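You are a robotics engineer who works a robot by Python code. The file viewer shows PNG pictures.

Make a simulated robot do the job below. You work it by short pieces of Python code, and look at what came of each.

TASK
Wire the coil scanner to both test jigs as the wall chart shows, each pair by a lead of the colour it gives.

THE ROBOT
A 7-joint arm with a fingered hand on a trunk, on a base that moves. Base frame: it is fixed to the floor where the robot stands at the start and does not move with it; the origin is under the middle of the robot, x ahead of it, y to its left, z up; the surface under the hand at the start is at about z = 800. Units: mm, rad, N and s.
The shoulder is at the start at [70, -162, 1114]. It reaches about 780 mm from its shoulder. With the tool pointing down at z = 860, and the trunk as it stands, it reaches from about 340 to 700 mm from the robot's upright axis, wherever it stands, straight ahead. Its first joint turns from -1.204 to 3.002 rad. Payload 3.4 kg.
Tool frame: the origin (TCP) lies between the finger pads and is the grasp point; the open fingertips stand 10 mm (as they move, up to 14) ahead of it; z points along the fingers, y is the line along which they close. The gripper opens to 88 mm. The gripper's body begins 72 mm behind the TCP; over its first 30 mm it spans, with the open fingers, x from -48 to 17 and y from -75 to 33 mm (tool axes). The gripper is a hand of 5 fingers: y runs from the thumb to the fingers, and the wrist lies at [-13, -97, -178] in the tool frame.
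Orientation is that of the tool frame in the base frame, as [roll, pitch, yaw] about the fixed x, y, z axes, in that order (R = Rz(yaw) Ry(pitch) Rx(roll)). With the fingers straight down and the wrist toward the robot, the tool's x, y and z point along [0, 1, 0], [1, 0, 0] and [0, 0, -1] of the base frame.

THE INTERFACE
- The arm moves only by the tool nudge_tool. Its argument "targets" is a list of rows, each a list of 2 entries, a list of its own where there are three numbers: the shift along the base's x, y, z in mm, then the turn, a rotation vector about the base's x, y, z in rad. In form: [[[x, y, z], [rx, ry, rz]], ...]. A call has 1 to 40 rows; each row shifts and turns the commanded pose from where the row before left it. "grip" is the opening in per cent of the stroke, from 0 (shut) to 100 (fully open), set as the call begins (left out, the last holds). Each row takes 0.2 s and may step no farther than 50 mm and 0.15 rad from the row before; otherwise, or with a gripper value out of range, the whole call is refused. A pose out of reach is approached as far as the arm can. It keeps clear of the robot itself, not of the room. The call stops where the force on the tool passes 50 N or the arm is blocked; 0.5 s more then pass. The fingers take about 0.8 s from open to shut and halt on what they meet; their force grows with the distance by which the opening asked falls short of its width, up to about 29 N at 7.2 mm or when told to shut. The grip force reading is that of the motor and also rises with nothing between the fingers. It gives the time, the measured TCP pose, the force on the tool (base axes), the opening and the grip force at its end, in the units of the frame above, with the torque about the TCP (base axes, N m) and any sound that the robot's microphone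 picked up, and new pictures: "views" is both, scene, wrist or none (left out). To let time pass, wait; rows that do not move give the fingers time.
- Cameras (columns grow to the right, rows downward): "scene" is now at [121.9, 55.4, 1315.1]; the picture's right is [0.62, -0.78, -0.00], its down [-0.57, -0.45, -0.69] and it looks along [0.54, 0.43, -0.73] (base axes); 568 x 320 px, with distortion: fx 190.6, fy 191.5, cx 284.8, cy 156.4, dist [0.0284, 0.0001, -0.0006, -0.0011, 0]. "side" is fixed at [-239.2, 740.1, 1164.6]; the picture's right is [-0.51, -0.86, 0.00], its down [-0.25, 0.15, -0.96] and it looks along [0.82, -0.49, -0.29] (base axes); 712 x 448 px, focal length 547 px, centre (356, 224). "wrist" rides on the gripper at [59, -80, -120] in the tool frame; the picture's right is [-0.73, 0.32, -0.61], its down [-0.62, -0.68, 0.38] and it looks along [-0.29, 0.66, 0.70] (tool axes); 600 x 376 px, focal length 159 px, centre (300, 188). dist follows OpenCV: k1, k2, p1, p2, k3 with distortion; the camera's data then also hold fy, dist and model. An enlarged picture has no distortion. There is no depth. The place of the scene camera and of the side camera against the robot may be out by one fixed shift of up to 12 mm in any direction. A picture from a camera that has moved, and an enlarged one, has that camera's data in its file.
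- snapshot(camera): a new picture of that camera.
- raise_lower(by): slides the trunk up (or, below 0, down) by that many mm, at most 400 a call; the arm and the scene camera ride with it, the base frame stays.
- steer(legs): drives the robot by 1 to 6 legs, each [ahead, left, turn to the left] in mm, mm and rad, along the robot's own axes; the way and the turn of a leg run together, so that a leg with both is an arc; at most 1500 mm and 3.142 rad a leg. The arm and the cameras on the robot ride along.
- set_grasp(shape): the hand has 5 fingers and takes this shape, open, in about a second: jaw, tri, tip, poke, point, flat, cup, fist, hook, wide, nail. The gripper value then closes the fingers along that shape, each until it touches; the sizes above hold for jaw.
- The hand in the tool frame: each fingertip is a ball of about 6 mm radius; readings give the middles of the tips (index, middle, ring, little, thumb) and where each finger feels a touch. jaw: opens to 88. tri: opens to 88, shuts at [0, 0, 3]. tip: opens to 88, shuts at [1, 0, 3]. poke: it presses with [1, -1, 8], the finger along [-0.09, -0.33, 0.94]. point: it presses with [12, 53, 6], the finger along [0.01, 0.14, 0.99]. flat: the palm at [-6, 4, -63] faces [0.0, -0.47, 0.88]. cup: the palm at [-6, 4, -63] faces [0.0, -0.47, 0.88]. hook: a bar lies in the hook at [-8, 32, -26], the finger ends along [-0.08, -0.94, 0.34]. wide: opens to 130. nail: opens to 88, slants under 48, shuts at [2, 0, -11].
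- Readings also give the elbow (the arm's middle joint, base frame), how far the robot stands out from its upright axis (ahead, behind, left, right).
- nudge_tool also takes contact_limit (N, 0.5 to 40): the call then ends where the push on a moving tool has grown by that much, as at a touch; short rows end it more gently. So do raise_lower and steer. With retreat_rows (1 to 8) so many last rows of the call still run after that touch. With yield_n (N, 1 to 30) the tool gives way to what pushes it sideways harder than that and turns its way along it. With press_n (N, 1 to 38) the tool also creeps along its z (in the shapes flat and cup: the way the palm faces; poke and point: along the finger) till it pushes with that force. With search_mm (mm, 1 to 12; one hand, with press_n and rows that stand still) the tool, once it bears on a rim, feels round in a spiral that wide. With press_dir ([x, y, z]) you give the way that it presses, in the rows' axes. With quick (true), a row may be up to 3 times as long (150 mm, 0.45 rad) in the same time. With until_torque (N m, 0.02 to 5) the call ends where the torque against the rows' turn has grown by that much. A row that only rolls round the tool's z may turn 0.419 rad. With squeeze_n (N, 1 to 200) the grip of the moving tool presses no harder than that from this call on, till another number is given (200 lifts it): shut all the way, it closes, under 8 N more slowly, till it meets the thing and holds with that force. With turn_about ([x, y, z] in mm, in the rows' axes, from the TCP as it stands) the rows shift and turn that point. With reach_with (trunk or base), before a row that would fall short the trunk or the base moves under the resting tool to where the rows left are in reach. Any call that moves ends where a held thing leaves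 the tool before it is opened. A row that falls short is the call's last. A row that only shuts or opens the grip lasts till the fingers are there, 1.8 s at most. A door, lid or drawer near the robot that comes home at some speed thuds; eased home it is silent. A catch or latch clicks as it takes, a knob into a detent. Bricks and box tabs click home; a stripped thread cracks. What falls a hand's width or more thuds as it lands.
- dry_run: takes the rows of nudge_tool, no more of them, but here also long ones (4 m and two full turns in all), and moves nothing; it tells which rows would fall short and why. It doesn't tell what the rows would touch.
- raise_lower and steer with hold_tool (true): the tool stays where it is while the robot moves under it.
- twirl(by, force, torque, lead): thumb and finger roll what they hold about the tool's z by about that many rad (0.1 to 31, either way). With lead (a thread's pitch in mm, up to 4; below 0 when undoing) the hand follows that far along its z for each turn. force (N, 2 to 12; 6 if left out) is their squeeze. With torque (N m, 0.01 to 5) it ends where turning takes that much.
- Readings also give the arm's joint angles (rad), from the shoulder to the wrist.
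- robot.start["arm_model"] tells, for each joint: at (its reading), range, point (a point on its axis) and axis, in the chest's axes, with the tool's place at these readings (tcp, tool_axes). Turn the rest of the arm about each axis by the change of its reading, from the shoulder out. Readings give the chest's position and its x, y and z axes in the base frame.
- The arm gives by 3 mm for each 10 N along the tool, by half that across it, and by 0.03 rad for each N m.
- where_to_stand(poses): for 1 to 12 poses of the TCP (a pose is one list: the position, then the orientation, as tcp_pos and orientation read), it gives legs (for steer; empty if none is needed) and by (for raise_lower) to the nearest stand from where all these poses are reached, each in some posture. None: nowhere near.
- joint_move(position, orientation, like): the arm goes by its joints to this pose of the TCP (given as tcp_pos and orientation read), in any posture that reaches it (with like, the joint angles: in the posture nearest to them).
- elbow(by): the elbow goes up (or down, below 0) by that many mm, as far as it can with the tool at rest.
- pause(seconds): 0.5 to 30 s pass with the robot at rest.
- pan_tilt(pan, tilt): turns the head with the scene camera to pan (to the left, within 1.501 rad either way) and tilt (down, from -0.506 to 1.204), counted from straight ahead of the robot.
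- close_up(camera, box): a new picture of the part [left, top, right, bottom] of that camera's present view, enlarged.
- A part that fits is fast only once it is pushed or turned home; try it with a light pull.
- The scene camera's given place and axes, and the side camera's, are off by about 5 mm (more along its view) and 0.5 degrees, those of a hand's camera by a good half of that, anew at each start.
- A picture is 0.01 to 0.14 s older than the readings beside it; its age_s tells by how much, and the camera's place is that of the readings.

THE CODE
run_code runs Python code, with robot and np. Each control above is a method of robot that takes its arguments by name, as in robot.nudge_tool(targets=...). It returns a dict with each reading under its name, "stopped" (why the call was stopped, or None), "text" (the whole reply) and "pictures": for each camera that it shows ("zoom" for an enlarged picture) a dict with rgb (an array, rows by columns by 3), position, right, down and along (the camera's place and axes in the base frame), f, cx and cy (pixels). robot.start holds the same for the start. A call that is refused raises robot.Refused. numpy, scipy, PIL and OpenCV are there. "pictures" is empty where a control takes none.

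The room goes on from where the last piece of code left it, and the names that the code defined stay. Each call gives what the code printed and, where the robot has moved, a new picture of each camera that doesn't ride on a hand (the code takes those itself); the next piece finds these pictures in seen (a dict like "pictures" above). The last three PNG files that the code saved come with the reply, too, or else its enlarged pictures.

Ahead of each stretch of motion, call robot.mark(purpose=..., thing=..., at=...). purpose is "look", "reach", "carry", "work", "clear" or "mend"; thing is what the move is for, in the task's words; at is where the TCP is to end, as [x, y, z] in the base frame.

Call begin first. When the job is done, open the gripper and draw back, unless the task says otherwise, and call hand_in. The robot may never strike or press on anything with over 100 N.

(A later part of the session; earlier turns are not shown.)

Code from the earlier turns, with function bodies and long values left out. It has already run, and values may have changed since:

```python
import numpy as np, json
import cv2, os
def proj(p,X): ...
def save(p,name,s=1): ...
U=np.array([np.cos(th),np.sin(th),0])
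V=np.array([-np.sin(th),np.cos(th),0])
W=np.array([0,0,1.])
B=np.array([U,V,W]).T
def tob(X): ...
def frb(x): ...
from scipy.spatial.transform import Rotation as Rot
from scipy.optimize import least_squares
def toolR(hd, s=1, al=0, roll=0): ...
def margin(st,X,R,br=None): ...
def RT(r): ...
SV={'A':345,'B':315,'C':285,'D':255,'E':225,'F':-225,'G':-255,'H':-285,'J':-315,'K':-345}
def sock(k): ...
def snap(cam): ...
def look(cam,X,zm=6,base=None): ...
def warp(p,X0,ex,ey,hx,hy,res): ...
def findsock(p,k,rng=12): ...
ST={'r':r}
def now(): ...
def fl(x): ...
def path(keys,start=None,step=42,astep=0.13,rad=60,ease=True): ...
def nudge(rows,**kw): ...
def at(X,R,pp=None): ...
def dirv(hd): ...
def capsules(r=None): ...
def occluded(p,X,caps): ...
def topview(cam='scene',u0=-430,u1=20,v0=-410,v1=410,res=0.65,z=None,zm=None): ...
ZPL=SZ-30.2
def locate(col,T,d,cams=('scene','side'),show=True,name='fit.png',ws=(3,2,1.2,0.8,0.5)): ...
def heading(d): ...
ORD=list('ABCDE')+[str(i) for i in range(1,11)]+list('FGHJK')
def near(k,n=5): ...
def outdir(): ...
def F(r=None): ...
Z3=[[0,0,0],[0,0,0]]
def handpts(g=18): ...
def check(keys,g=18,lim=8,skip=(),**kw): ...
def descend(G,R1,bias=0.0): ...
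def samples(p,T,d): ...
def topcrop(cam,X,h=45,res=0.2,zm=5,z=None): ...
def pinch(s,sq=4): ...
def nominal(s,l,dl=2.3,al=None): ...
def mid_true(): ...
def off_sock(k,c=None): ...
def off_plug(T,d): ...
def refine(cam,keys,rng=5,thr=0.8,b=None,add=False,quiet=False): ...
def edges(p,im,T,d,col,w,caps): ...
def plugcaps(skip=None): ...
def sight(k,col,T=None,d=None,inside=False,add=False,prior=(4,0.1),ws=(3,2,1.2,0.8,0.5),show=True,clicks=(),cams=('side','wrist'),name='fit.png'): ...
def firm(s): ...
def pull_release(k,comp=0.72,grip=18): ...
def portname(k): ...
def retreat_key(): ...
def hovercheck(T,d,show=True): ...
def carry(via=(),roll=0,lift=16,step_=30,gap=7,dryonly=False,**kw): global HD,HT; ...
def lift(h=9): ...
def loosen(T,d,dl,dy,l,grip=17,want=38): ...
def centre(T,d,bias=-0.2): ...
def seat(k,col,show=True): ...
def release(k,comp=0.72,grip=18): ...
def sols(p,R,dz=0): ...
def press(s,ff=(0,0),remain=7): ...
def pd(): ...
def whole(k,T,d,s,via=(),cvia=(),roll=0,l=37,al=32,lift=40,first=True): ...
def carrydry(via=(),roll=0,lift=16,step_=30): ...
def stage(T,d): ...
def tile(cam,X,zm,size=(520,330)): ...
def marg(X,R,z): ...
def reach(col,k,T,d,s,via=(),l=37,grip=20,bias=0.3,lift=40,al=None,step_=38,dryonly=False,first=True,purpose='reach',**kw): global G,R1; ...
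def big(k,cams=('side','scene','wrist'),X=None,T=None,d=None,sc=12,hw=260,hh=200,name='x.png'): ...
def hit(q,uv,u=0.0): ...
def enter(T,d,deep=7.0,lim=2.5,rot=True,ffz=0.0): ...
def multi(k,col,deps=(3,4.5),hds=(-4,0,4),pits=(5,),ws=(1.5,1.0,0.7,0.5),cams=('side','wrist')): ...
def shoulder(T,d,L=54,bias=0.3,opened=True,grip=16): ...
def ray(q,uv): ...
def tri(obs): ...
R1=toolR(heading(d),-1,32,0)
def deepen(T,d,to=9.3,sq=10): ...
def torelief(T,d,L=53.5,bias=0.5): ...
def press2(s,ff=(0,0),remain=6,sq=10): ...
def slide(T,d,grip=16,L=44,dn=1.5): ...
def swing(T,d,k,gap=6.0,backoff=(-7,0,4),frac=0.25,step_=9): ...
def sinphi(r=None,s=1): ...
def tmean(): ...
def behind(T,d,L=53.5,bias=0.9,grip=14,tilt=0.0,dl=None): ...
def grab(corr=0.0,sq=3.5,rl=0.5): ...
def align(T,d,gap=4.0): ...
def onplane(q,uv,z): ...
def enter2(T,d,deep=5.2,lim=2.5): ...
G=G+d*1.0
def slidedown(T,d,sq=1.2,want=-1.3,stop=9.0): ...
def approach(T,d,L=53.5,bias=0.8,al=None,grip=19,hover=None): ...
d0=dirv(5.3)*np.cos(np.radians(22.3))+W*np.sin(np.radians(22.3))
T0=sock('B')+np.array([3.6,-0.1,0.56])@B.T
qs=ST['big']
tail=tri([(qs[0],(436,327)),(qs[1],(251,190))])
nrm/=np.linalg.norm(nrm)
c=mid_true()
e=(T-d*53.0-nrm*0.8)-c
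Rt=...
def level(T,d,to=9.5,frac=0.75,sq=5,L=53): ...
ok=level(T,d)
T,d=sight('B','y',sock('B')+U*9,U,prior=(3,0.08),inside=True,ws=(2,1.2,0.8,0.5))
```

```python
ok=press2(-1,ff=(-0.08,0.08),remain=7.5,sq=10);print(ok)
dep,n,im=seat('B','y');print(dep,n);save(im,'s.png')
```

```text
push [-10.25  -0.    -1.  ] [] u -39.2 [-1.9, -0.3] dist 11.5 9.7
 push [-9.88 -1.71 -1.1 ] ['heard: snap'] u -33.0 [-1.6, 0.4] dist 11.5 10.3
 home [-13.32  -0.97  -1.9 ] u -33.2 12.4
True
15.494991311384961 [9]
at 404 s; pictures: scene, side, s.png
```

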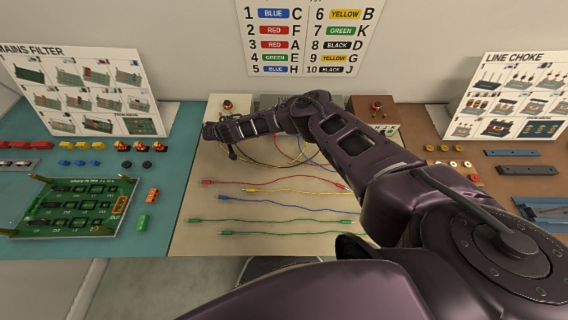

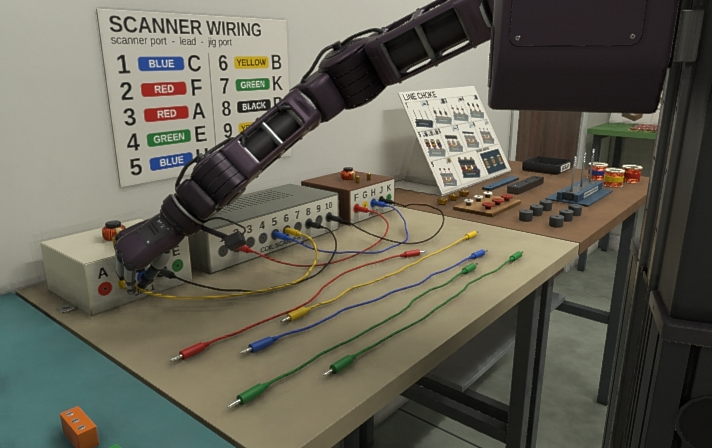

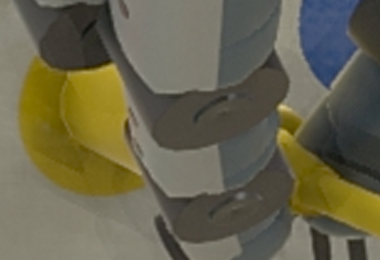

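```python
release('B',comp=0.75,grip=14)
tv=topview('side',u0=-400,res=0.7,zm=3);save(tv,'tv.png')
save(snap('wrist')['rgb'],'w.png')
```

```text
open 12.9 [-0.22 -0.35 -0.2 ]
at 406 s; pictures: scene, side, tv.png, w.png
```

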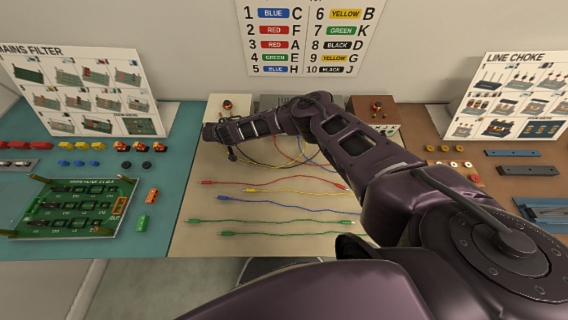

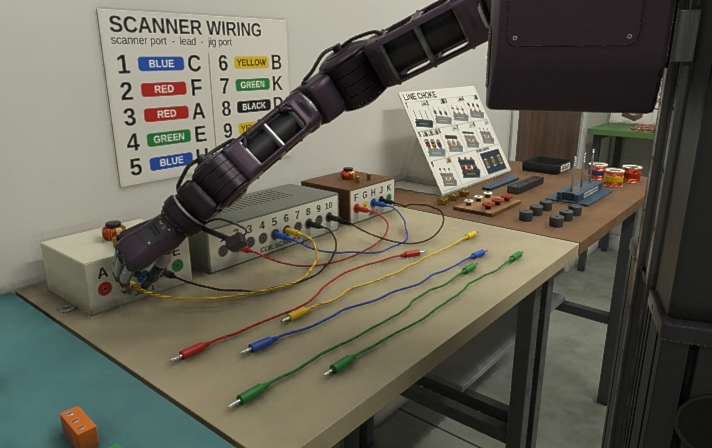

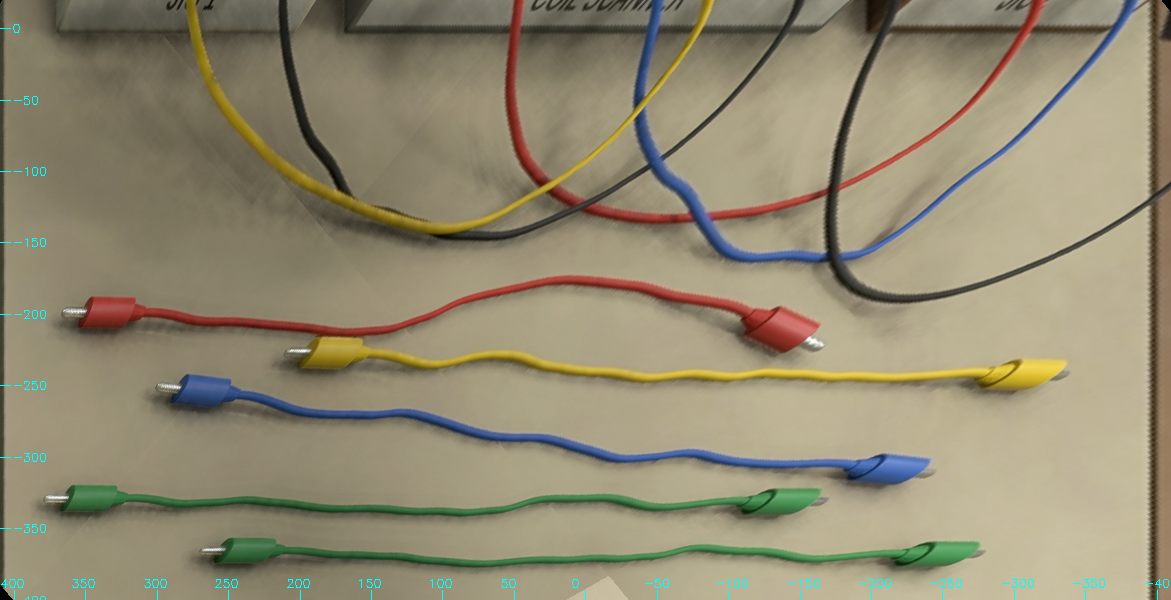

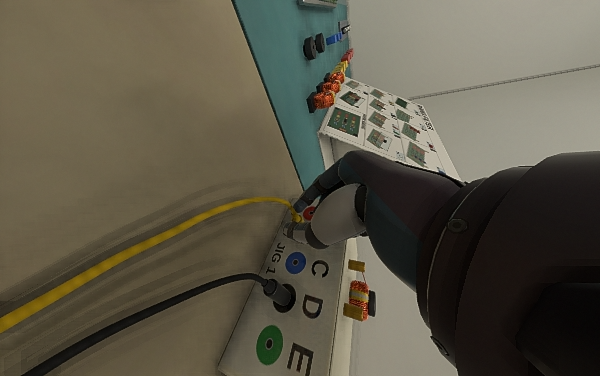

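```python
REF={}
def armcaps():
    r=now();R_,p_=RT(r);w=p_+R_@np.array([-13,-97,-178.]);e=np.array(r['elbow'],float);cam=p_+R_@np.array([59,-80,-120.])
    return capsules()+[(w,w+(e-w)/2,55),(w+(e-w)/2,e,60),(cam,p_+R_@np.array([10,-75,-140.]),24)]
def lab(k): return sock(k)+W*25
def mkref(keys=None,force=False):
    b=snap('side');caps=armcaps()
    for k in keys or ORD:
        if k in REF and not force: continue
        X=lab(k);pts=np.array([X+V*a+W*c for a in (-12,0,12) for c in (-11,0,11)])
        if occluded(b,pts,caps).any(): continue
        REF[k]=warp(look('side',X,6,b),X,-V,-W,11.5,11.5,0.25).astype(np.float32).mean(2)
def findlab(p,k,rng=5):
    X=lab(k);res=0.25;h=11.5+rng;im=warp(p,X,-V,-W,h,h,res).astype(np.float32)
    if (im.sum(2)==0).mean()>0.1: return None
    g=cv2.GaussianBlur(im.mean(2),(0,0),2.0);s=cv2.matchTemplate(g,cv2.GaussianBlur(REF[k],(0,0),1.0),cv2.TM_CCOEFF_NORMED);j,i=np.unravel_index(s.argmax(),s.shape)
    if not(0<i<s.shape[1]-1 and 0<j<s.shape[0]-1): return None
    di=0.5*(s[j,i-1]-s[j,i+1])/(s[j,i-1]-2*s[j,i]+s[j,i+1]);dj=0.5*(s[j-1,i]-s[j+1,i])/(s[j-1,i]-2*s[j,i]+s[j+1,i])
    dx=(i+di)*res-rng;dy=(j+dj)*res-rng
    return proj(p,X-V*dx-W*dy),s[j,i],(-dx,-dy)
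mkref();print(list(REF))
save(np.hstack([np.clip(REF[k]*1.3,0,255).astype(np.uint8) for k in REF])[...,None].repeat(3,2),'x.png')
b=snap('wrist')
for k in ['A','B','C','D','E']:
    if k in REF:
        p=look('wrist',lab(k),5,b)
        if p is not None: print(k,findlab(p,k))
fw=refine('wrist',near('B',7),rng=6)
```

```text
['3', '4', '5', '6', '7', '8', '9', '10', 'F', 'G', 'H', 'J', 'K']
wrist sockets C(1.5 -0.5) E(1.4 -0.4) corr [ 0.24 -1.4   0.34] res 0.01
at 406 s; pictures: x.png
```

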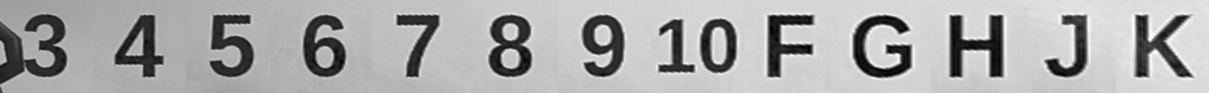

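```python
del REF['3']
def refine(cam,keys,rng=5,thr=0.8,b=None,add=False,quiet=False):
    b=b or snap(cam);obs=[];caps=[(a,c,r_*0.8) for a,c,r_ in capsules()];k0=ST['k']
    for k in keys:
        if abs(SV[k]-SV[k0])>160 or occluded(b,sock(k)[None],caps)[0]: continue
        p=look(cam,sock(k),6,b)
        if p is None: continue
        f=findsock(p,k,rng)
        if f is None or f[1]<thr: continue
        obs.append((k,np.array([(f[0][0]-p['cx'])/p['f'],(f[0][1]-p['cy'])/p['f']]),f[3],sock(k),0.1))
    if cam=='wrist' and len(obs)<3:
        for k in [x for x in ORD if -125<=SV[x]-SV[k0]<=0 and x in REF][:4]:
            if occluded(b,np.array([lab(k),lab(k)+V*5+W*6]),caps).any(): continue
            p=look(cam,lab(k),4.5,b)
            f=findlab(p,k,rng) if p is not None else None
            if f is None or f[1]<0.8: continue
            obs.append(("'"+k,np.array([(f[0][0]-p['cx'])/p['f'],(f[0][1]-p['cy'])/p['f']]),f[2],lab(k),0.2))
    Rc=np.array([b['right'],b['down'],b['along']]).T;piv=np.array(now()['tcp_pos']) if cam=='wrist' else b['position']
    def un(x):
        Q=Rot.from_rotvec(x[3:]).as_matrix();return piv+Q@(b['position']-piv)+x[:3],Q@Rc
    def res(x):
        P,R_=un(x);o=[x[:3]/(0.9 if cam!='side' else 0.2),x[3:]/(0.003 if cam!='side' else 0.0003)]
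        for k,xy,_,X,sg in obs:
            Y=R_.T@(X-P);o.append((Y[:2]/Y[2]-xy)*Y[2]/sg)
        return np.concatenate(o)
    s=least_squares(res,np.zeros(6),loss='soft_l1',f_scale=2,x_scale=[1,1,1,.003,.003,.003])
    if not quiet: print(cam,'marks',' '.join('%s(%.1f %.1f)'%(o[0],*o[2]) for o in obs),'corr',s.x[:3]@B,'res',np.abs(s.fun[6:]).max().round(1) if obs else None)
    def fix(p,x=None):
        if p is None: return None
        P,R_=un(fix.x if x is None else x);q=dict(p);q.update(position=P,right=R_[:,0],down=R_[:,1],along=R_[:,2]);return q
    fix.n=len(obs);fix.x=s.x;fix.res=res
    return fix
T,d=locate('r',frb([-202,370,0]),dirv(90),cams=('side',),ws=(3,2,1.2,0.8,0.5));print(tob(T),heading(d))
via=[([-130,325,880],40,-1)]
cvia=[([-165,340,845],60,0),([-95,347,848],10,0)]
for al in (36,40):
    whole('A',T,d,-1,via=via,cvia=cvia,al=al)
    reach('r','A',T,d,-1,via=via,dryonly=True,step_=40,al=al)
```

```text
fit tip [-202.93  368.96  806.55] hd 89.2 pitch 0.0 n [60] med res 0.12 sd [0.11 0.12 0.01]
[-202.93  368.96  806.55] 89.21063054758608
whole: 9 rows; every row is in reach
clear: {} | every row is in reach
whole: 9 rows; every row is in reach
clear: {} | every row is in reach
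at 406 s; pictures: scene, side, fit.png
```

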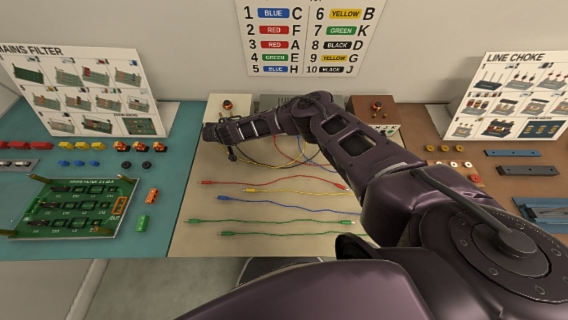

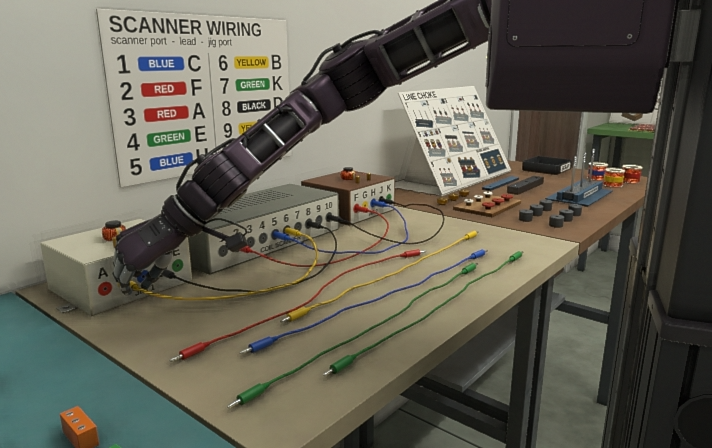

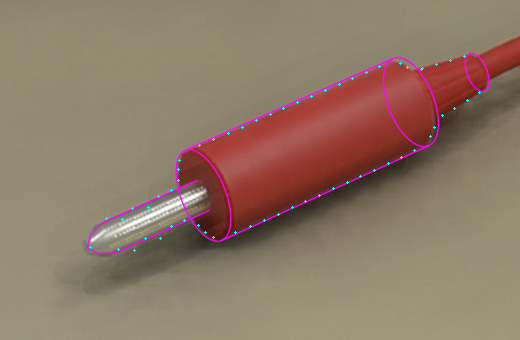

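```python
reach('r','A',T,d,-1,via=via,step_=40,al=40,l=39.5)
c=hovercheck(T,d);mkref();print(list(REF))
```

```text
clear: {} | every row is in reach
go 14 rows; err [-1.45  0.9  -0.95] [0.05 0.2  0.28] F [0.16 0.16 0.  ] gap 16.5 0.0 q [ 1.19  0.03 -2.14  0.84 -0.29  0.9   0.21] cz 1256.2 stop None
hover: wrist-vs-fixed lateral -1.6 along 1.5, hd diff -0.3 n [29]; tips lateral off 1.2, height 11.9
['4', '5', '6', '7', '8', '9', '10', 'F', 'G', 'H', 'J', 'K', 'A', 'B', 'C', 'D', 'E', '3']
at 409 s; pictures: scene, side, h.png
```

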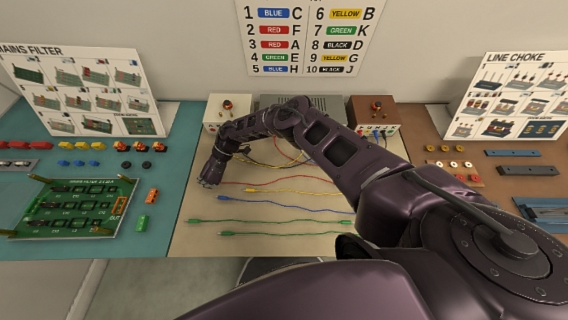

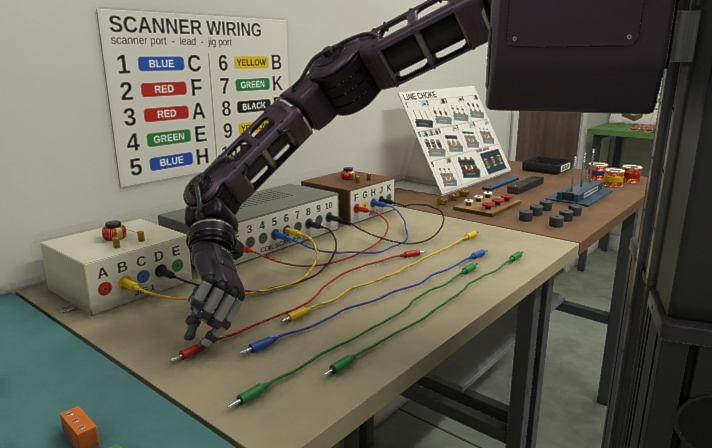

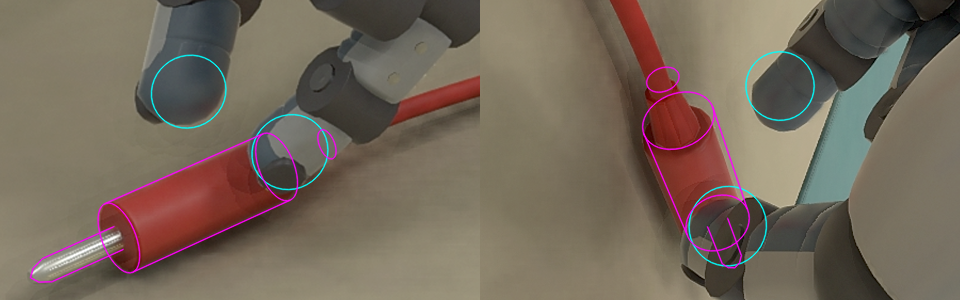

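```python
ok=grab(c,sq=4)
if ok and carrydry(via=cvia,step_=26):
    T,d=carry(via=cvia,lift=13,step_=26);print(now()['time'])
    if T is not None: T,d,ok=enter2(T,d,deep=7.5,lim=3.5);print(ok)
```

```text
touch down: heights [0.8, 0.3] F [-0.22 -0.35  0.1 ] None stop
pinch dist 20.6 gap 3.3 gf 4.5 below [1.6, 2.0] F [-0.07 -0.51  1.5 ] [1.1 9.  3.2] [ -0.4 -11.5   3.3]
carry+push: 19 every row is in reach
clear: {} | every row is in reach
go 14 rows; err [1.85 1.69 0.17] [-0.33  0.29  0.01] F [ 0.13 -0.25  0.1 ] gap 2.6 3.8 q [ 1.22  0.03 -2.06  1.05  0.22 -0.5   0.69] cz 1256.5 stop None
held: gap 2.6 [1.3, 1.7]
wrist marks C(-1.4 0.5) 'B(-1.4 0.5) 'C(-1.3 0.5) corr [-0.06  1.4  -0.37] res 0.2
sight A: depth -4.19 dv 1.15 dz -0.26 hd 0.0 pitch 1.2 n [19, 19] res 0.05 sd [0.43 0.61 0.58] corr [-0.12  1.4  -0.34] | tips to plug axis (out,y,l) (2.48, -2.11, 40.2)
415.4
enter: depth by arm 5.3 F [-2.59  0.46  0.9 ] 4.6 [1.0, 0.5] 18.7  t 417.0
wrist marks C(-0.5 -0.5) 'B(-0.3 -0.5) 'C(-0.3 -0.4) corr [0.28 0.45 0.44] res 0.5
sight A: depth 4.79 dv -0.00 dz 0.14 hd 1.0 pitch 2.4 n [20, 17] res 0.05 sd [0.37 0.17 0.17] corr [0.24 0.45 0.51] | tips to plug axis (out,y,l) (2.29, -1.04, 39.3)
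True
at 417 s; pictures: scene, side, fit.png
```

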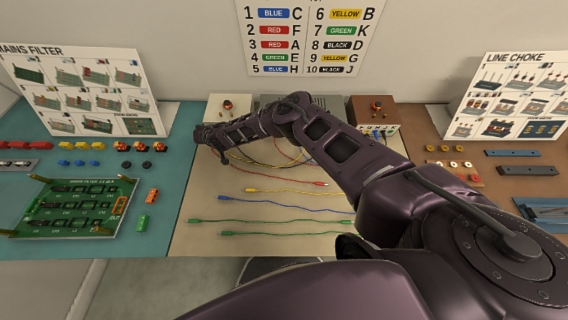

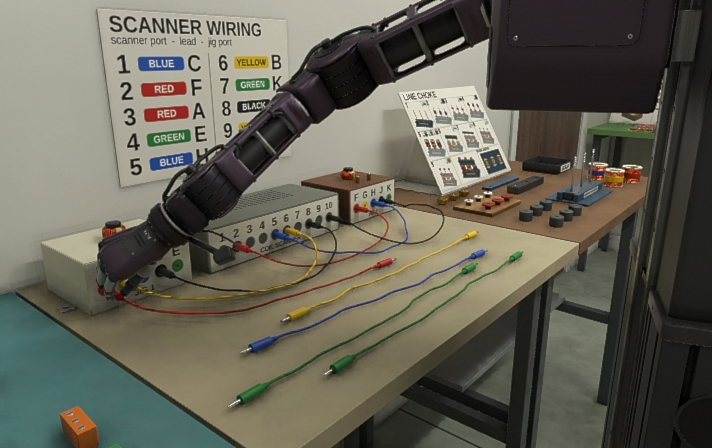

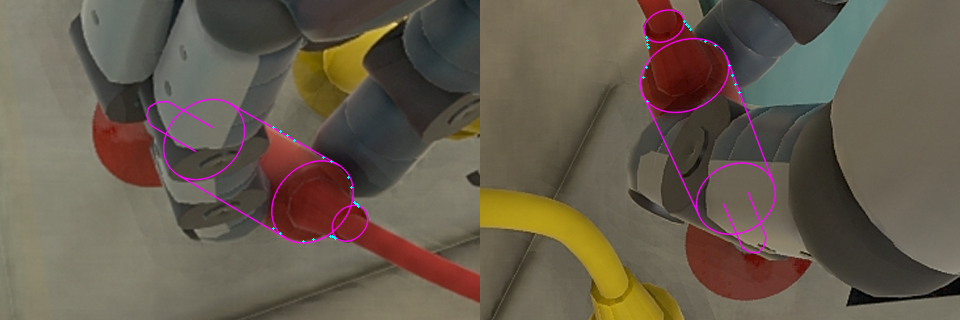

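```python
def deepen(T,d,to=9.3,sq=6.5):
    k,s=ST['k'],ST['s'];dep=(T-sock(k))@U
    if dep>=7.5: return T,d,True
    f0=max(0,-F()[0]);du=(to-dep)+(4.0-f0)*0.6+0.5;lat=np.array([-0.2,0.2])
    r=nudge([[fl(np.r_[du,lat]@B.T/2),[0,0,0]]]*2,squeeze_n=sq)
    print('deepen: F',F(),'dist %.1f'%pd(),r['gripper_force'],sinphi(s=s))
    good=pd()>15
    T,d=sight(k,ST['col'],T+U*(to-dep)*(1 if good else 0.0),d if good else U*np.cos(0.13)+W*np.sin(0.13),prior=(3,0.1),inside=True,ws=(3,2,1.2,0.8,0.5))
    return T,d,(T-sock(k))@U>7
T,d,ok=deepen(T,d);print(ok)
```

```text
deepen: F [-2.65  0.27 -0.4 ] dist 17.8 6.3 [0.9, 1.2]
wrist marks C(0.9 -0.0) 'B(0.8 -0.2) 'C(1.0 -0.1) corr [-0.31 -0.93  0.22] res 0.4
sight A: depth 9.70 dv 0.08 dz 0.21 hd 1.1 pitch 1.5 n [19, 17] res 0.05 sd [0.37 0.2  0.19] corr [-0.51 -0.97  0.32] | tips to plug axis (out,y,l) (2.64, 0.36, 40.6)
True
at 418 s; pictures: scene, side, fit.png
```

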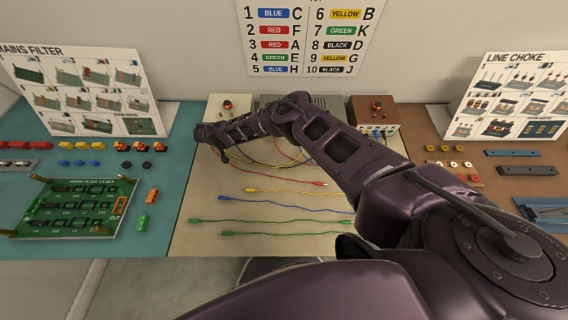

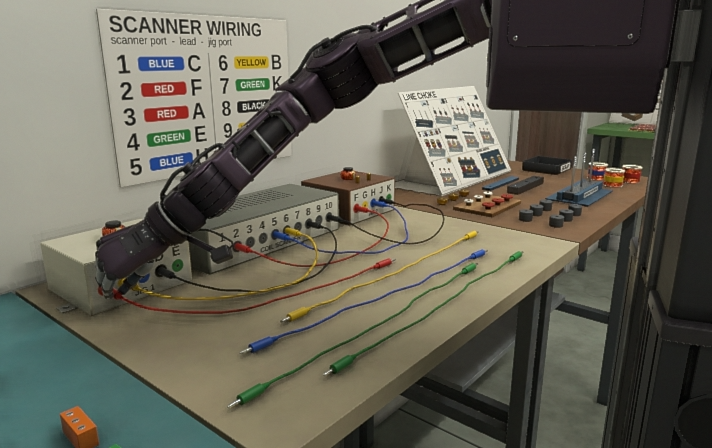

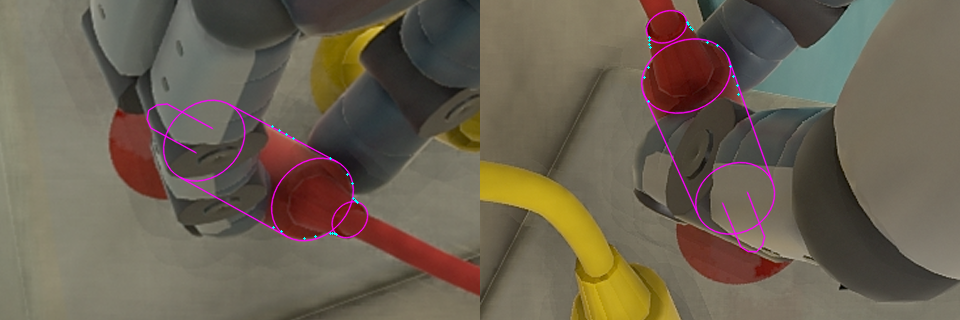

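```python
def behind(T,d,L=53.5,bias=0.9,grip=13,tilt=0.0):
    k,s=ST['k'],ST['s'];dl_,dy,l=off_plug(T,d);a,b,_,yv=off_sock(k);f0=max(0,-F()[0]);m=tmean()
    est=(dl_+a)/2 if m is None else 0.6*(dl_+a)/2+0.4*((m-0.45)/0.7+(a-dl_)/2)
    o=outdir()*(est+bias)+yv*(dy+b)/2*0.4;bk=-U*(L-l);rv=-V*np.radians(tilt);w=(0.1,0.4,0.5) if est+bias>0 else (0.6,0.4,0.0)
    robot.mark(purpose='work',thing=ST['thing'],at=fl(np.array(now()['tcp_pos'])+o+bk+U*8))
    r=nudge([[fl(-U*f0*0.45),[0,0,0]]]+[[fl(o*a_+bk*b_),fl(rv*b_)] for a_,b_ in zip(w,(0.25,0.45,0.3))],grip=grip)
    T,d=sight(k,ST['col'],T,d,prior=(1.5,0.04),inside=True,ws=(1.5,1.0,0.7,0.5));dl_,dy,l=off_plug(T,d);a,b,_,yv=off_sock(k)
    o=outdir()*((dl_+a)/2+bias)*0.55+yv*(dy+b)/2*0.55;print('trim',o@B)
    if np.linalg.norm(o)>0.8: r=nudge([[fl(o),[0,0,0]]])
    r=nudge([Z3],grip=0,squeeze_n=5);print('relief pinch: dist',pd(),sinphi(s=s),F(),r['gripper_force'])
    m=tmean();return T,d,(pd()>11.5 and m is not None and -1.9<m<1.1)
def finish(T,d,ff=(-0.1,0.07),**kw):
    k=ST['k'];T,d,ok=behind(T,d,**kw)
    if not ok: print('pinch off centre');return T,d,False
    ok=press2(-1,ff=ff,remain=16-(T-sock(k))@U,sq=10)
    dep,n,im=seat(k,ST['col']);print('snap',ok,'seat',round(dep,1),n);save(im,'s.png');return T,d,ok
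T,d,ok=finish(T,d,tilt=-4)
```

```text
wrist marks C(-0.5 -0.8) 'B(-0.5 -0.8) 'C(-0.5 -0.7) corr [0.01 0.5  0.72] res 0.3
sight A: depth 10.13 dv 0.17 dz 0.29 hd 1.3 pitch 1.9 n [19, 11] res 0.05 sd [0.37 0.2  0.2 ] corr [-0.04  0.5   0.72] | tips to plug axis (out,y,l) (1.14, -1.04, 53.0)
trim [ 0.   -0.28 -0.73]
relief pinch: dist 13.5 [0.5, 1.3] [-0.13 -0.06  0.4 ] 4.9
 push [-7.97 -0.78  2.4 ] [] u -41.4 [0.3, 0.7] dist 13.0 9.5
 push [-12.88  -0.9    2.6 ] [] u -40.6 [0.2, 1.5] dist 13.4 10.3
 push [-10.85  -1.17   1.  ] ['heard: snap'] u -33.8 [0.9, 1.8] dist 13.4 10.2
 home [-13.26  -1.41   1.  ] u -33.3 13.4
snap True seat 15.5 [7]
at 423 s; pictures: scene, side, fit.png, s.png
```

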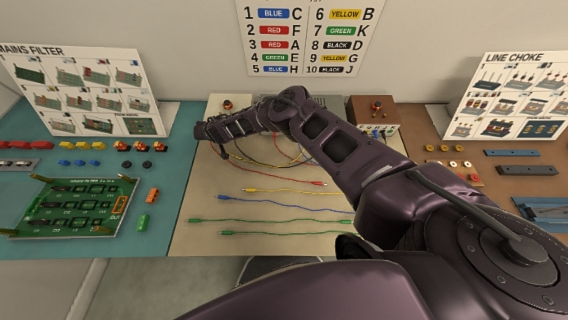

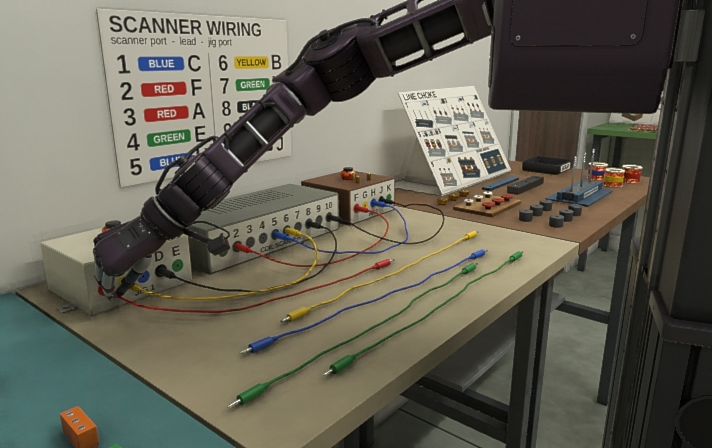

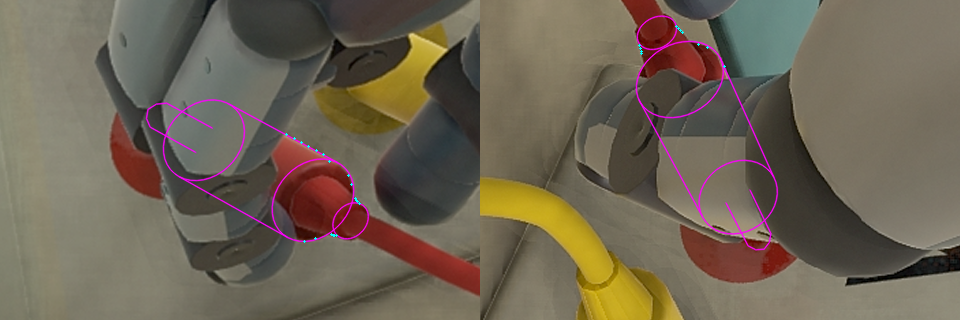

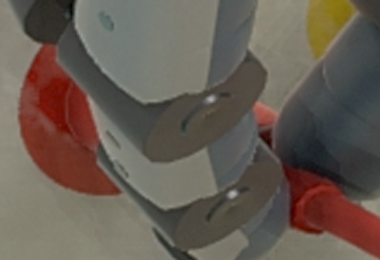

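```python
release('A',comp=0.75,grip=13)
def guess(cam,px_tip,px_tail):
    b=snap(cam);return onplane(b,px_tip,ZPL),onplane(b,px_tail,ZPL)
tip,tail=guess('side',(394,260.5),(376,267));print(tob(tip),tob(tail))
d0=(tip-tail)/np.linalg.norm(tip-tail)
T,d=locate('r',tip,d0,cams=('side','scene'),ws=(4,3,2,1.2,0.8,0.5));print(tob(T),heading(d))
G_=T-d*39
for al in (28,34,40,46):
    p,R_=at(G_+W*1.5,toolR(heading(d),-1,al,0));print(al,[round(float(np.max(marg(p,R_,z))),2) for z in (1220,1255,1290,1320,1350)])
```

```text
open 11.4 [-0.38 -0.82  0.3 ]
[-210.49  -79.47  806.55] [-205.07  -33.74  806.55]
fit tip [-209.48  -82.41  806.55] hd -96.8 pitch 0.0 n [62, 62] med res 0.08 sd [0.06 0.1  0.  ]
[-209.48  -82.41  806.55] -96.77439997989657
28 [-0.14, -0.13, -0.05, 0.0, 0.04]
34 [-0.17, -0.14, -0.1, -0.05, -0.02]
40 [-0.15, -0.14, -0.14, -0.1, -0.07]
46 [-0.18, -0.18, -0.15, -0.12, -0.11]
at 426 s; pictures: scene, side, fit.png
```

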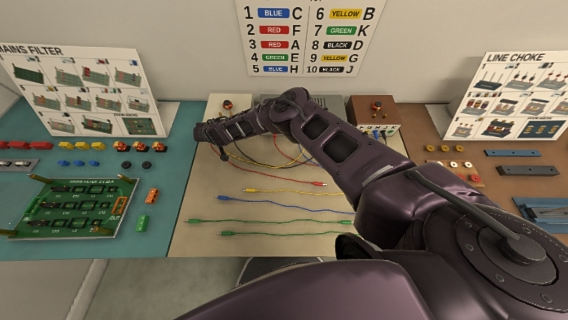

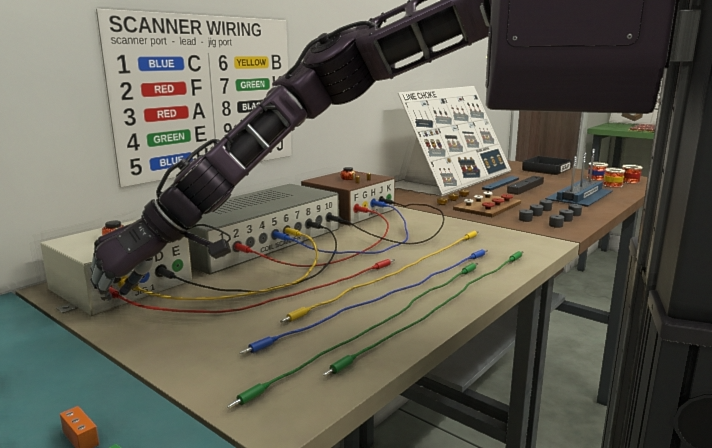

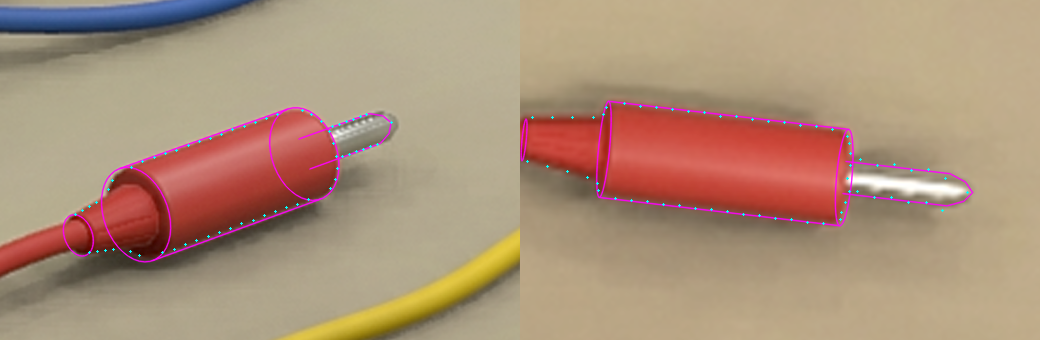

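```python
import itertools,time
HT0,_=nominal(-1,39.3,al=40);HT0[1]=-0.3
def ppose(u,v,h,al=40): return at(frb([u,v,ZPL+1.5]),toolR(h,-1,al,0))
def spose(k,al=40):
    H,_=nominal(-1,39.3,al=al);H[1]=-0.3;return at(sock(k)+U*12,toolR(0,-1,al,0),H)
PS={'r2R':ppose(-205,-44,-97),'3':spose('3'),'y2R':ppose(-248,-289,-90),'G':spose('G'),'y2L':ppose(-222,110,85),'9':spose('9'),'b2L':ppose(-258,265,83),'C':spose('C'),'b2Rd':ppose(-290,-90,-100),'1':spose('1'),
 'g1R':ppose(-335,-122,-90),'K':spose('K'),'g1Ld':ppose(-300,60,85),'7':spose('7'),'g2L':ppose(-368,235,90),'E':spose('E'),'g2Rd':ppose(-340,-70,-100),'4':spose('4'),'b2R':ppose(-312,-197,-97),'g2R':ppose(-371,-231,-90)}
t0=time.time();res=[]
for u,v,h,z in itertools.product((-580,-630,-680,-730),(0,50,100,150,200),(-15,0,20,40),(1200,1260,1320)):
    if min(np.hypot(u+410,v-390),np.hypot(u+410,v+390))<295: continue
    m={n:margin((u,v,h,z),*PS[n])[0] for n in PS};res.append(((u,v,h,z),m))
print(time.time()-t0,len(res))
def best(names,n=4):
    for s_,m in sorted(res,key=lambda x:-min(x[1][k] for k in names))[:n]: print(s_,round(min(m[k] for k in names),2),{k:round(m[k],2) for k in m if m[k]<0.2})
    print()
best(['r2R','3']);best(['r2R','3','y2R','G','y2L','9']);best(['r2R','3','b2L','C','b2Rd','1','g2L','E','g2Rd','4']);best([k for k in PS if k not in('b2R','g2R')]);best(['y2R','G','y2L','9','g1R','K','g1Ld','7'])
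```

```text
2.135063648223877 204
(-730, 200, 40, 1260) 0.35 {'G': -9, 'y2L': np.float64(0.03), '9': -9, 'K': -9, '7': -9}
(-730, 200, 40, 1200) 0.34 {'G': -9, 'y2L': np.float64(0.1), '9': -9, 'K': -9}
(-680, 200, 40, 1320) 0.29 {'G': -9, 'y2L': np.float64(0.16), '9': -9, 'K': -9, '7': -9}
(-730, 150, 40, 1320) 0.29 {'G': -9, 'y2L': -9, '9': -9, 'K': -9, '7': -9, 'g2Rd': np.float64(0.16)}

(-730, 0, 40, 1200) 0.05 {'r2R': np.float64(0.05), 'b2Rd': np.float64(-0.02), 'g1R': np.float64(-0.05), 'K': -9, 'g2Rd': np.float64(-0.15), 'b2R': np.float64(0.12), 'g2R': np.float64(0.14)}
(-630, 100, 40, 1200) 0.04 {'r2R': np.float64(0.04), 'b2Rd': np.float64(-0.03), 'g1R': np.float64(0.07), 'K': -9, 'g2Rd': np.float64(-0.05), 'b2R': np.float64(0.17), 'g2R': np.float64(0.07)}
(-680, 50, 40, 1200) 0.04 {'r2R': np.float64(0.04), 'b2Rd': np.float64(-0.02), 'g1R': np.float64(0.03), 'K': -9, 'g2Rd': np.float64(-0.15), 'b2R': np.float64(0.14), 'g2R': np.float64(0.14)}
(-680, 0, 40, 1260) 0.0 {'r2R': np.float64(0.0), 'b2Rd': np.float64(-0.08), 'g1R': np.float64(-0.01), 'K': -9, 'g2Rd': np.float64(-0.16), 'b2R': np.float64(0.04)}

(-680, 200, 40, 1320) 0.27 {'G': -9, 'y2L': np.float64(0.16), '9': -9, 'K': -9, '7': -9}
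(-730, 200, 40, 1200) 0.24 {'G': -9, 'y2L': np.float64(0.1), '9': -9, 'K': -9}
(-730, 200, 40, 1260) 0.21 {'G': -9, 'y2L': np.float64(0.03), '9': -9, 'K': -9, '7': -9}
(-680, 200, 40, 1260) 0.21 {'G': -9, '9': -9, 'K': -9}

(-580, 0, 0, 1200) -0.13 {'r2R': np.float64(-0.07), 'y2R': np.float64(-0.01), 'C': np.float64(0.03), 'b2Rd': np.float64(-0.12), 'g1R': np.float64(-0.07), 'g2Rd': np.float64(-0.13), 'b2R': np.float64(-0.06), 'g2R': np.float64(0.07)}
(-580, 50, 20, 1260) -0.14 {'r2R': np.float64(-0.14), 'b2Rd': np.float64(-0.13), 'g1R': np.float64(0.15), 'g2Rd': np.float64(-0.09), 'g2R': np.float64(0.14)}
(-580, 50, 40, 1200) -0.14 {'r2R': np.float64(-0.14), 'b2Rd': np.float64(-0.12), 'g1R': np.float64(0.04), 'g2Rd': np.float64(-0.09), 'b2R': np.float64(0.07), 'g2R': np.float64(-0.06)}
(-630, 0, 20, 1200) -0.15 {'r2R': np.float64(-0.08), 'y2R': np.float64(0.1), 'b2Rd': np.float64(-0.15), 'g1R': np.float64(-0.1), 'g2Rd': np.float64(-0.13), 'b2R': np.float64(-0.07), 'g2R': np.float64(0.06)}

(-580, 50, 20, 1260) 0.15 {'r2R': np.float64(-0.14), 'b2Rd': np.float64(-0.13), 'g1R': np.float64(0.15), 'g2Rd': np.float64(-0.09), 'g2R': np.float64(0.14)}
(-580, 50, 20, 1200) 0.08 {'r2R': np.float64(-0.15), 'b2Rd': np.float64(-0.2), 'g1R': np.float64(0.08), 'g2Rd': np.float64(-0.15), 'b2R': np.float64(0.08), 'g2R': np.float64(0.06)}
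(-580, 0, 40, 1260) 0.07 {'r2R': np.float64(-0.13), 'b2Rd': np.float64(-0.18), 'g1R': np.float64(0.07), 'g2Rd': np.float64(-0.16), 'b2R': np.float64(0.13), 'g2R': np.float64(0.04)}
(-580, 100, 20, 1200) 0.05 {'r2R': np.float64(-0.19), 'b2Rd': np.float64(-0.05), 'g1R': np.float64(0.05), 'K': np.float64(0.13), 'g2Rd': np.float64(-0.02), 'b2R': np.float64(0.1), 'g2R': np.float64(0.11)}
at 426 s; pictures: none, as the robot has not moved
```

```python
T,d=locate('y',frb([-248,-327,0]),dirv(-90),cams=('side','scene'));print(tob(T),heading(d))
cvia=[([-235,-285,858],-70,0),([-135,-262,872],-15,0)]
for via in ([([-140,250,900],-5,-1),([-200,-130,905],-25,-1),([-240,-270,875],-75,-1)],[([-140,250,900],0,-1),([-170,-200,905],-10,-1),([-235,-285,875],-65,-1)]):
    for al in (40,):
        whole('G',T,d,-1,via=via,cvia=cvia,al=al,l=39)
        reach('y','G',T,d,-1,via=via,dryonly=True,step_=48,al=al,l=39)
```

```text
fit tip [-247.2  -327.04  806.55] hd -91.0 pitch 0.0 n [61, 0] med res 0.06 sd [0.11 0.19 0.  ]
[-247.2  -327.04  806.55] -90.9920508554376
whole: 11 rows; would fall short: row 9 (row 9: joint 1 at its end (1 is at the shoulder); short by 19.0 mm and 0.175 rad; another posture of the arm reaches the last pose; with reach_with the robot looks for a place from which the rows are in reach)
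clear: {'plugB': (5.1, 'thumb', 0.01), 'plugA': (4.7, 'thumb', 0.01)} | every row is in reach
whole: 11 rows; would fall short: row 9 (row 9: joint 1 at its end (1 is at the shoulder); short by 19.0 mm and 0.175 rad; another posture of the arm reaches the last pose; with reach_with the robot looks for a place from which the rows are in reach)
clear: {'plugB': (5.1, 'thumb', 0.01), 'plugA': (4.7, 'thumb', 0.01)} | every row is in reach
at 426 s; pictures: scene, side, fit.png
```

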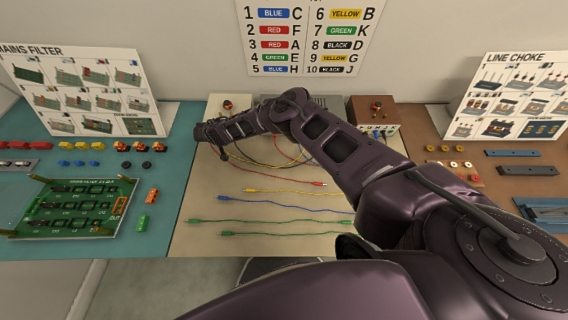

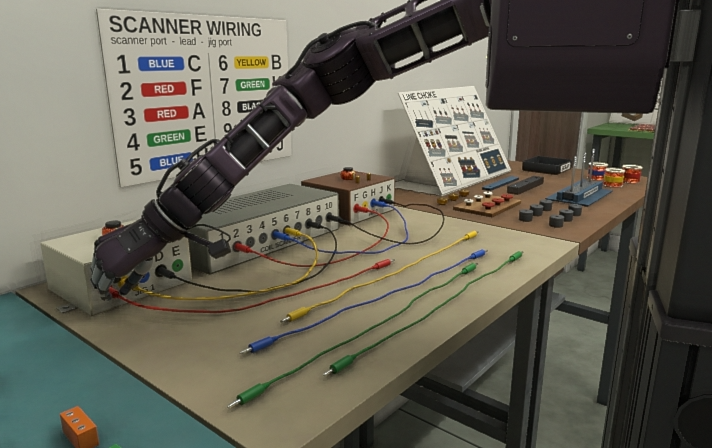

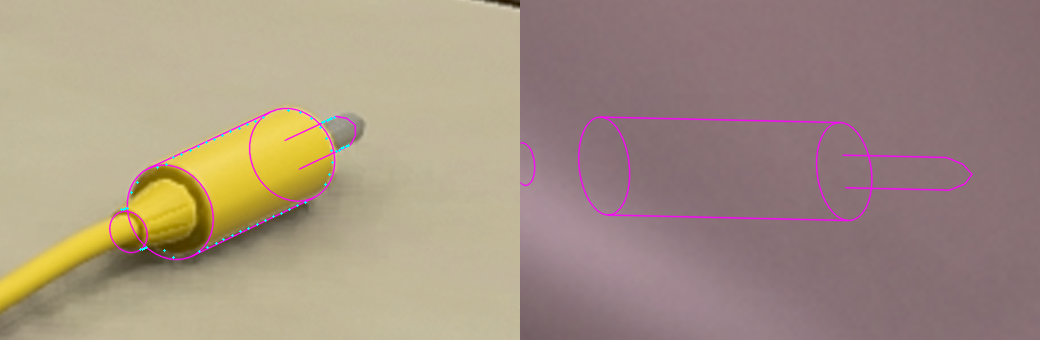

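```python
via=[([-140,250,900],-5,-1),([-200,-130,905],-25,-1),([-240,-270,875],-75,-1)]
for al in (40,36):
  for cvia in ([([-230,-283,858],-78,0),([-130,-260,870],-35,0)],[([-225,-280,858],-80,0),([-115,-257,866],-28,0)],[([-220,-270,860],-75,0),([-120,-240,868],-30,0)]):
    print(al,cvia);whole('G',T,d,-1,via=via,cvia=cvia,al=al,l=39)
```

```text
40 [([-230, -283, 858], -78, 0), ([-130, -260, 870], -35, 0)]
whole: 11 rows; every row is in reach
40 [([-225, -280, 858], -80, 0), ([-115, -257, 866], -28, 0)]
whole: 11 rows; every row is in reach
40 [([-220, -270, 860], -75, 0), ([-120, -240, 868], -30, 0)]
whole: 11 rows; every row is in reach
36 [([-230, -283, 858], -78, 0), ([-130, -260, 870], -35, 0)]
whole: 11 rows; every row is in reach
36 [([-225, -280, 858], -80, 0), ([-115, -257, 866], -28, 0)]
whole: 11 rows; every row is in reach
36 [([-220, -270, 860], -75, 0), ([-120, -240, 868], -30, 0)]
whole: 11 rows; every row is in reach
at 426 s; pictures: scene, side
```

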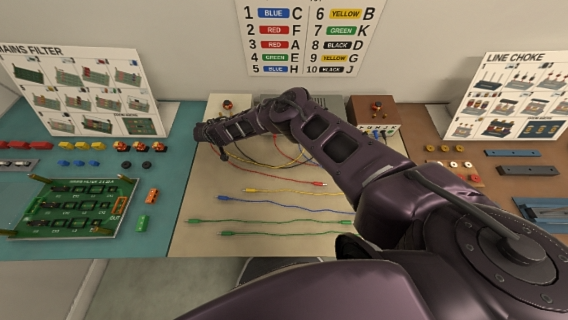

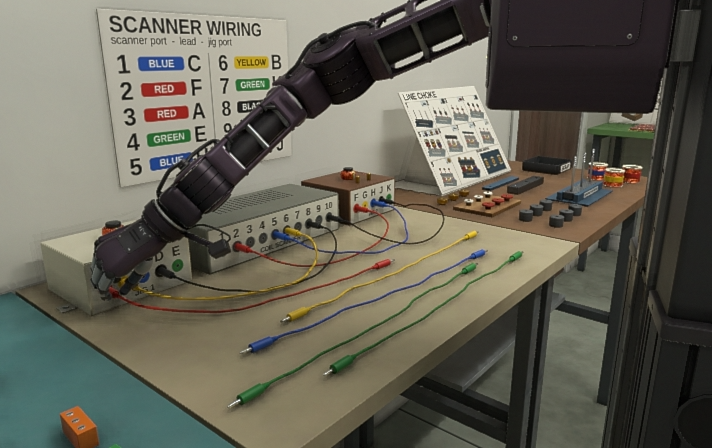

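```python
cvia=[([-225,-280,858],-78,0),([-118,-256,868],-28,0)]
reach('y','G',T,d,-1,via=via,step_=48,al=40,l=39)
mkref();T2,d2=locate('y',T,d,cams=('side','wrist'),ws=(2,1.2,0.8,0.5),show=False);print(tob(T2),heading(d2))
c=hovercheck(T,d)
```

```text
clear: {'plugB': (5.1, 'thumb', 0.01), 'plugA': (4.7, 'thumb', 0.01)} | every row is in reach
go 22 rows; err [-1.67 -1.18  0.95] [ 0.24 -0.07  0.17] F [ 0.03 -0.22 -0.4 ] gap 16.9 0.1 q [-0.75  0.3   0.33  2.13 -0.42 -1.02  0.33] cz 1255.5 stop None
fit tip [-248.39 -327.12  806.55] hd -91.5 pitch 0.0 n [38, 36] med res 0.30 sd [0.17 0.4  0.01]
[-248.39 -327.12  806.55] -91.52815615398907
hover: wrist-vs-fixed lateral -1.1 along -0.1, hd diff -0.6 n [37]; tips lateral off -2.3, height 13.9
at 433 s; pictures: scene, side, h.png
```

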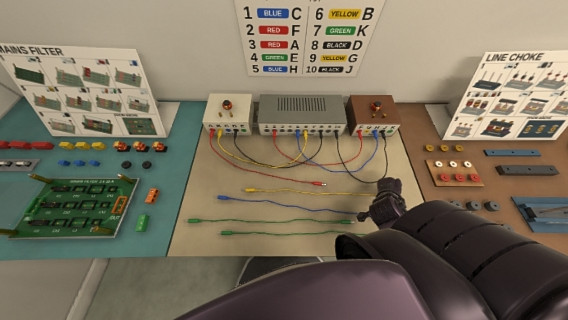

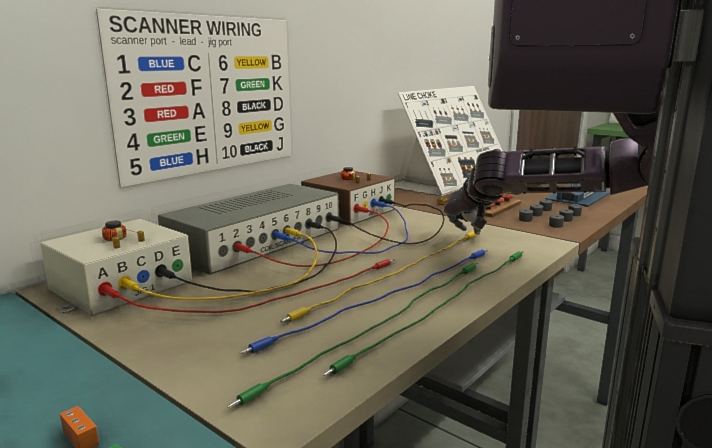

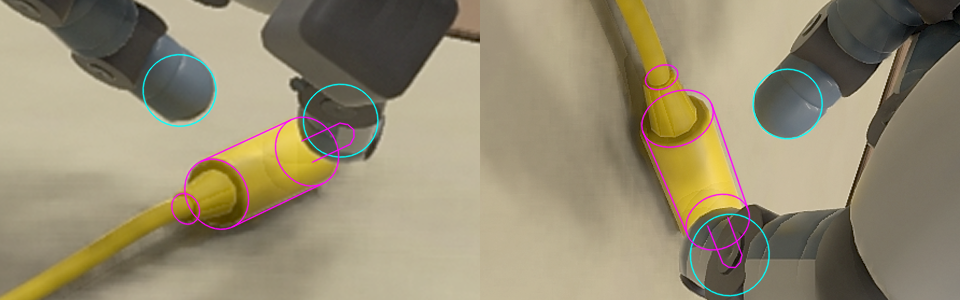

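```python
r=now();print(tob(r['elbow']))
Rch=np.array(r['chest axes']).T;c0=np.array(r['chest position'])
q=np.array(r['joint angles'])
keys=[at(G+W*2,R1)]+[at(frb(x),toolR(h,-1,40,0)) for x,h,_ in cvia]+[at(sock('G')-U*45,toolR(0,-1,40,0))]
R_,p_=RT(r)
for dp,dr in path(keys,step=26,astep=0.13):
    p_=p_+dp;R_=Rot.from_rotvec(dr).as_matrix()@R_;Q,m,E=sols(p_,R_);ok_=m>0.02
    i=np.where(ok_)[0][np.argmin(np.linalg.norm(Q[ok_]-q,axis=1))];q=Q[i];print(q.round(2),tob(c0+Rch@E[i]).round())
save(np.hstack([tile('side',[-330,-560,850],2.2,(700,440))]),'x.png')
```

```text
[-594.24 -230.63 1024.3 ]
[-0.75  0.33  0.3   2.11 -0.43 -1.01  0.35] [-590. -239. 1026.]
[-0.81  0.4   0.33  2.18 -0.34 -0.99  0.29] [-589. -259. 1041.]
[-0.86  0.47  0.36  2.24 -0.25 -0.95  0.23] [-585. -279. 1057.]
[-0.88  0.55  0.37  2.21 -0.18 -0.84  0.19] [-574. -297. 1071.]
[-0.91  0.63  0.38  2.17 -0.11 -0.73  0.15] [-560. -314. 1085.]
[-0.94  0.72  0.39  2.13 -0.03 -0.62  0.1 ] [-544. -330. 1099.]
[-0.96  0.8   0.39  2.07  0.06 -0.5   0.03] [-526. -344. 1114.]
[-0.98  0.89  0.4   2.01  0.18 -0.37 -0.08] [-505. -355. 1129.]
[-1.03  1.05  0.37  1.94  0.12 -0.22  0.05] [-471. -370. 1158.]
[-1.02  1.15  0.33  1.84  0.4  -0.07 -0.22] [-443. -373. 1170.]
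[-0.95  1.32  0.16  1.69  0.57  0.13 -0.34] [-398. -372. 1190.]
[-0.59  1.41 -0.25  1.53  0.35  0.31 -0.12] [-364. -363. 1192.]
[-0.19  1.36 -0.57  1.34 -0.02  0.48  0.16] [-350. -353. 1172.]
[-0.12  1.31 -0.57  1.25 -0.2   0.57  0.26] [-347. -347. 1158.]
at 433 s; pictures: x.png
```

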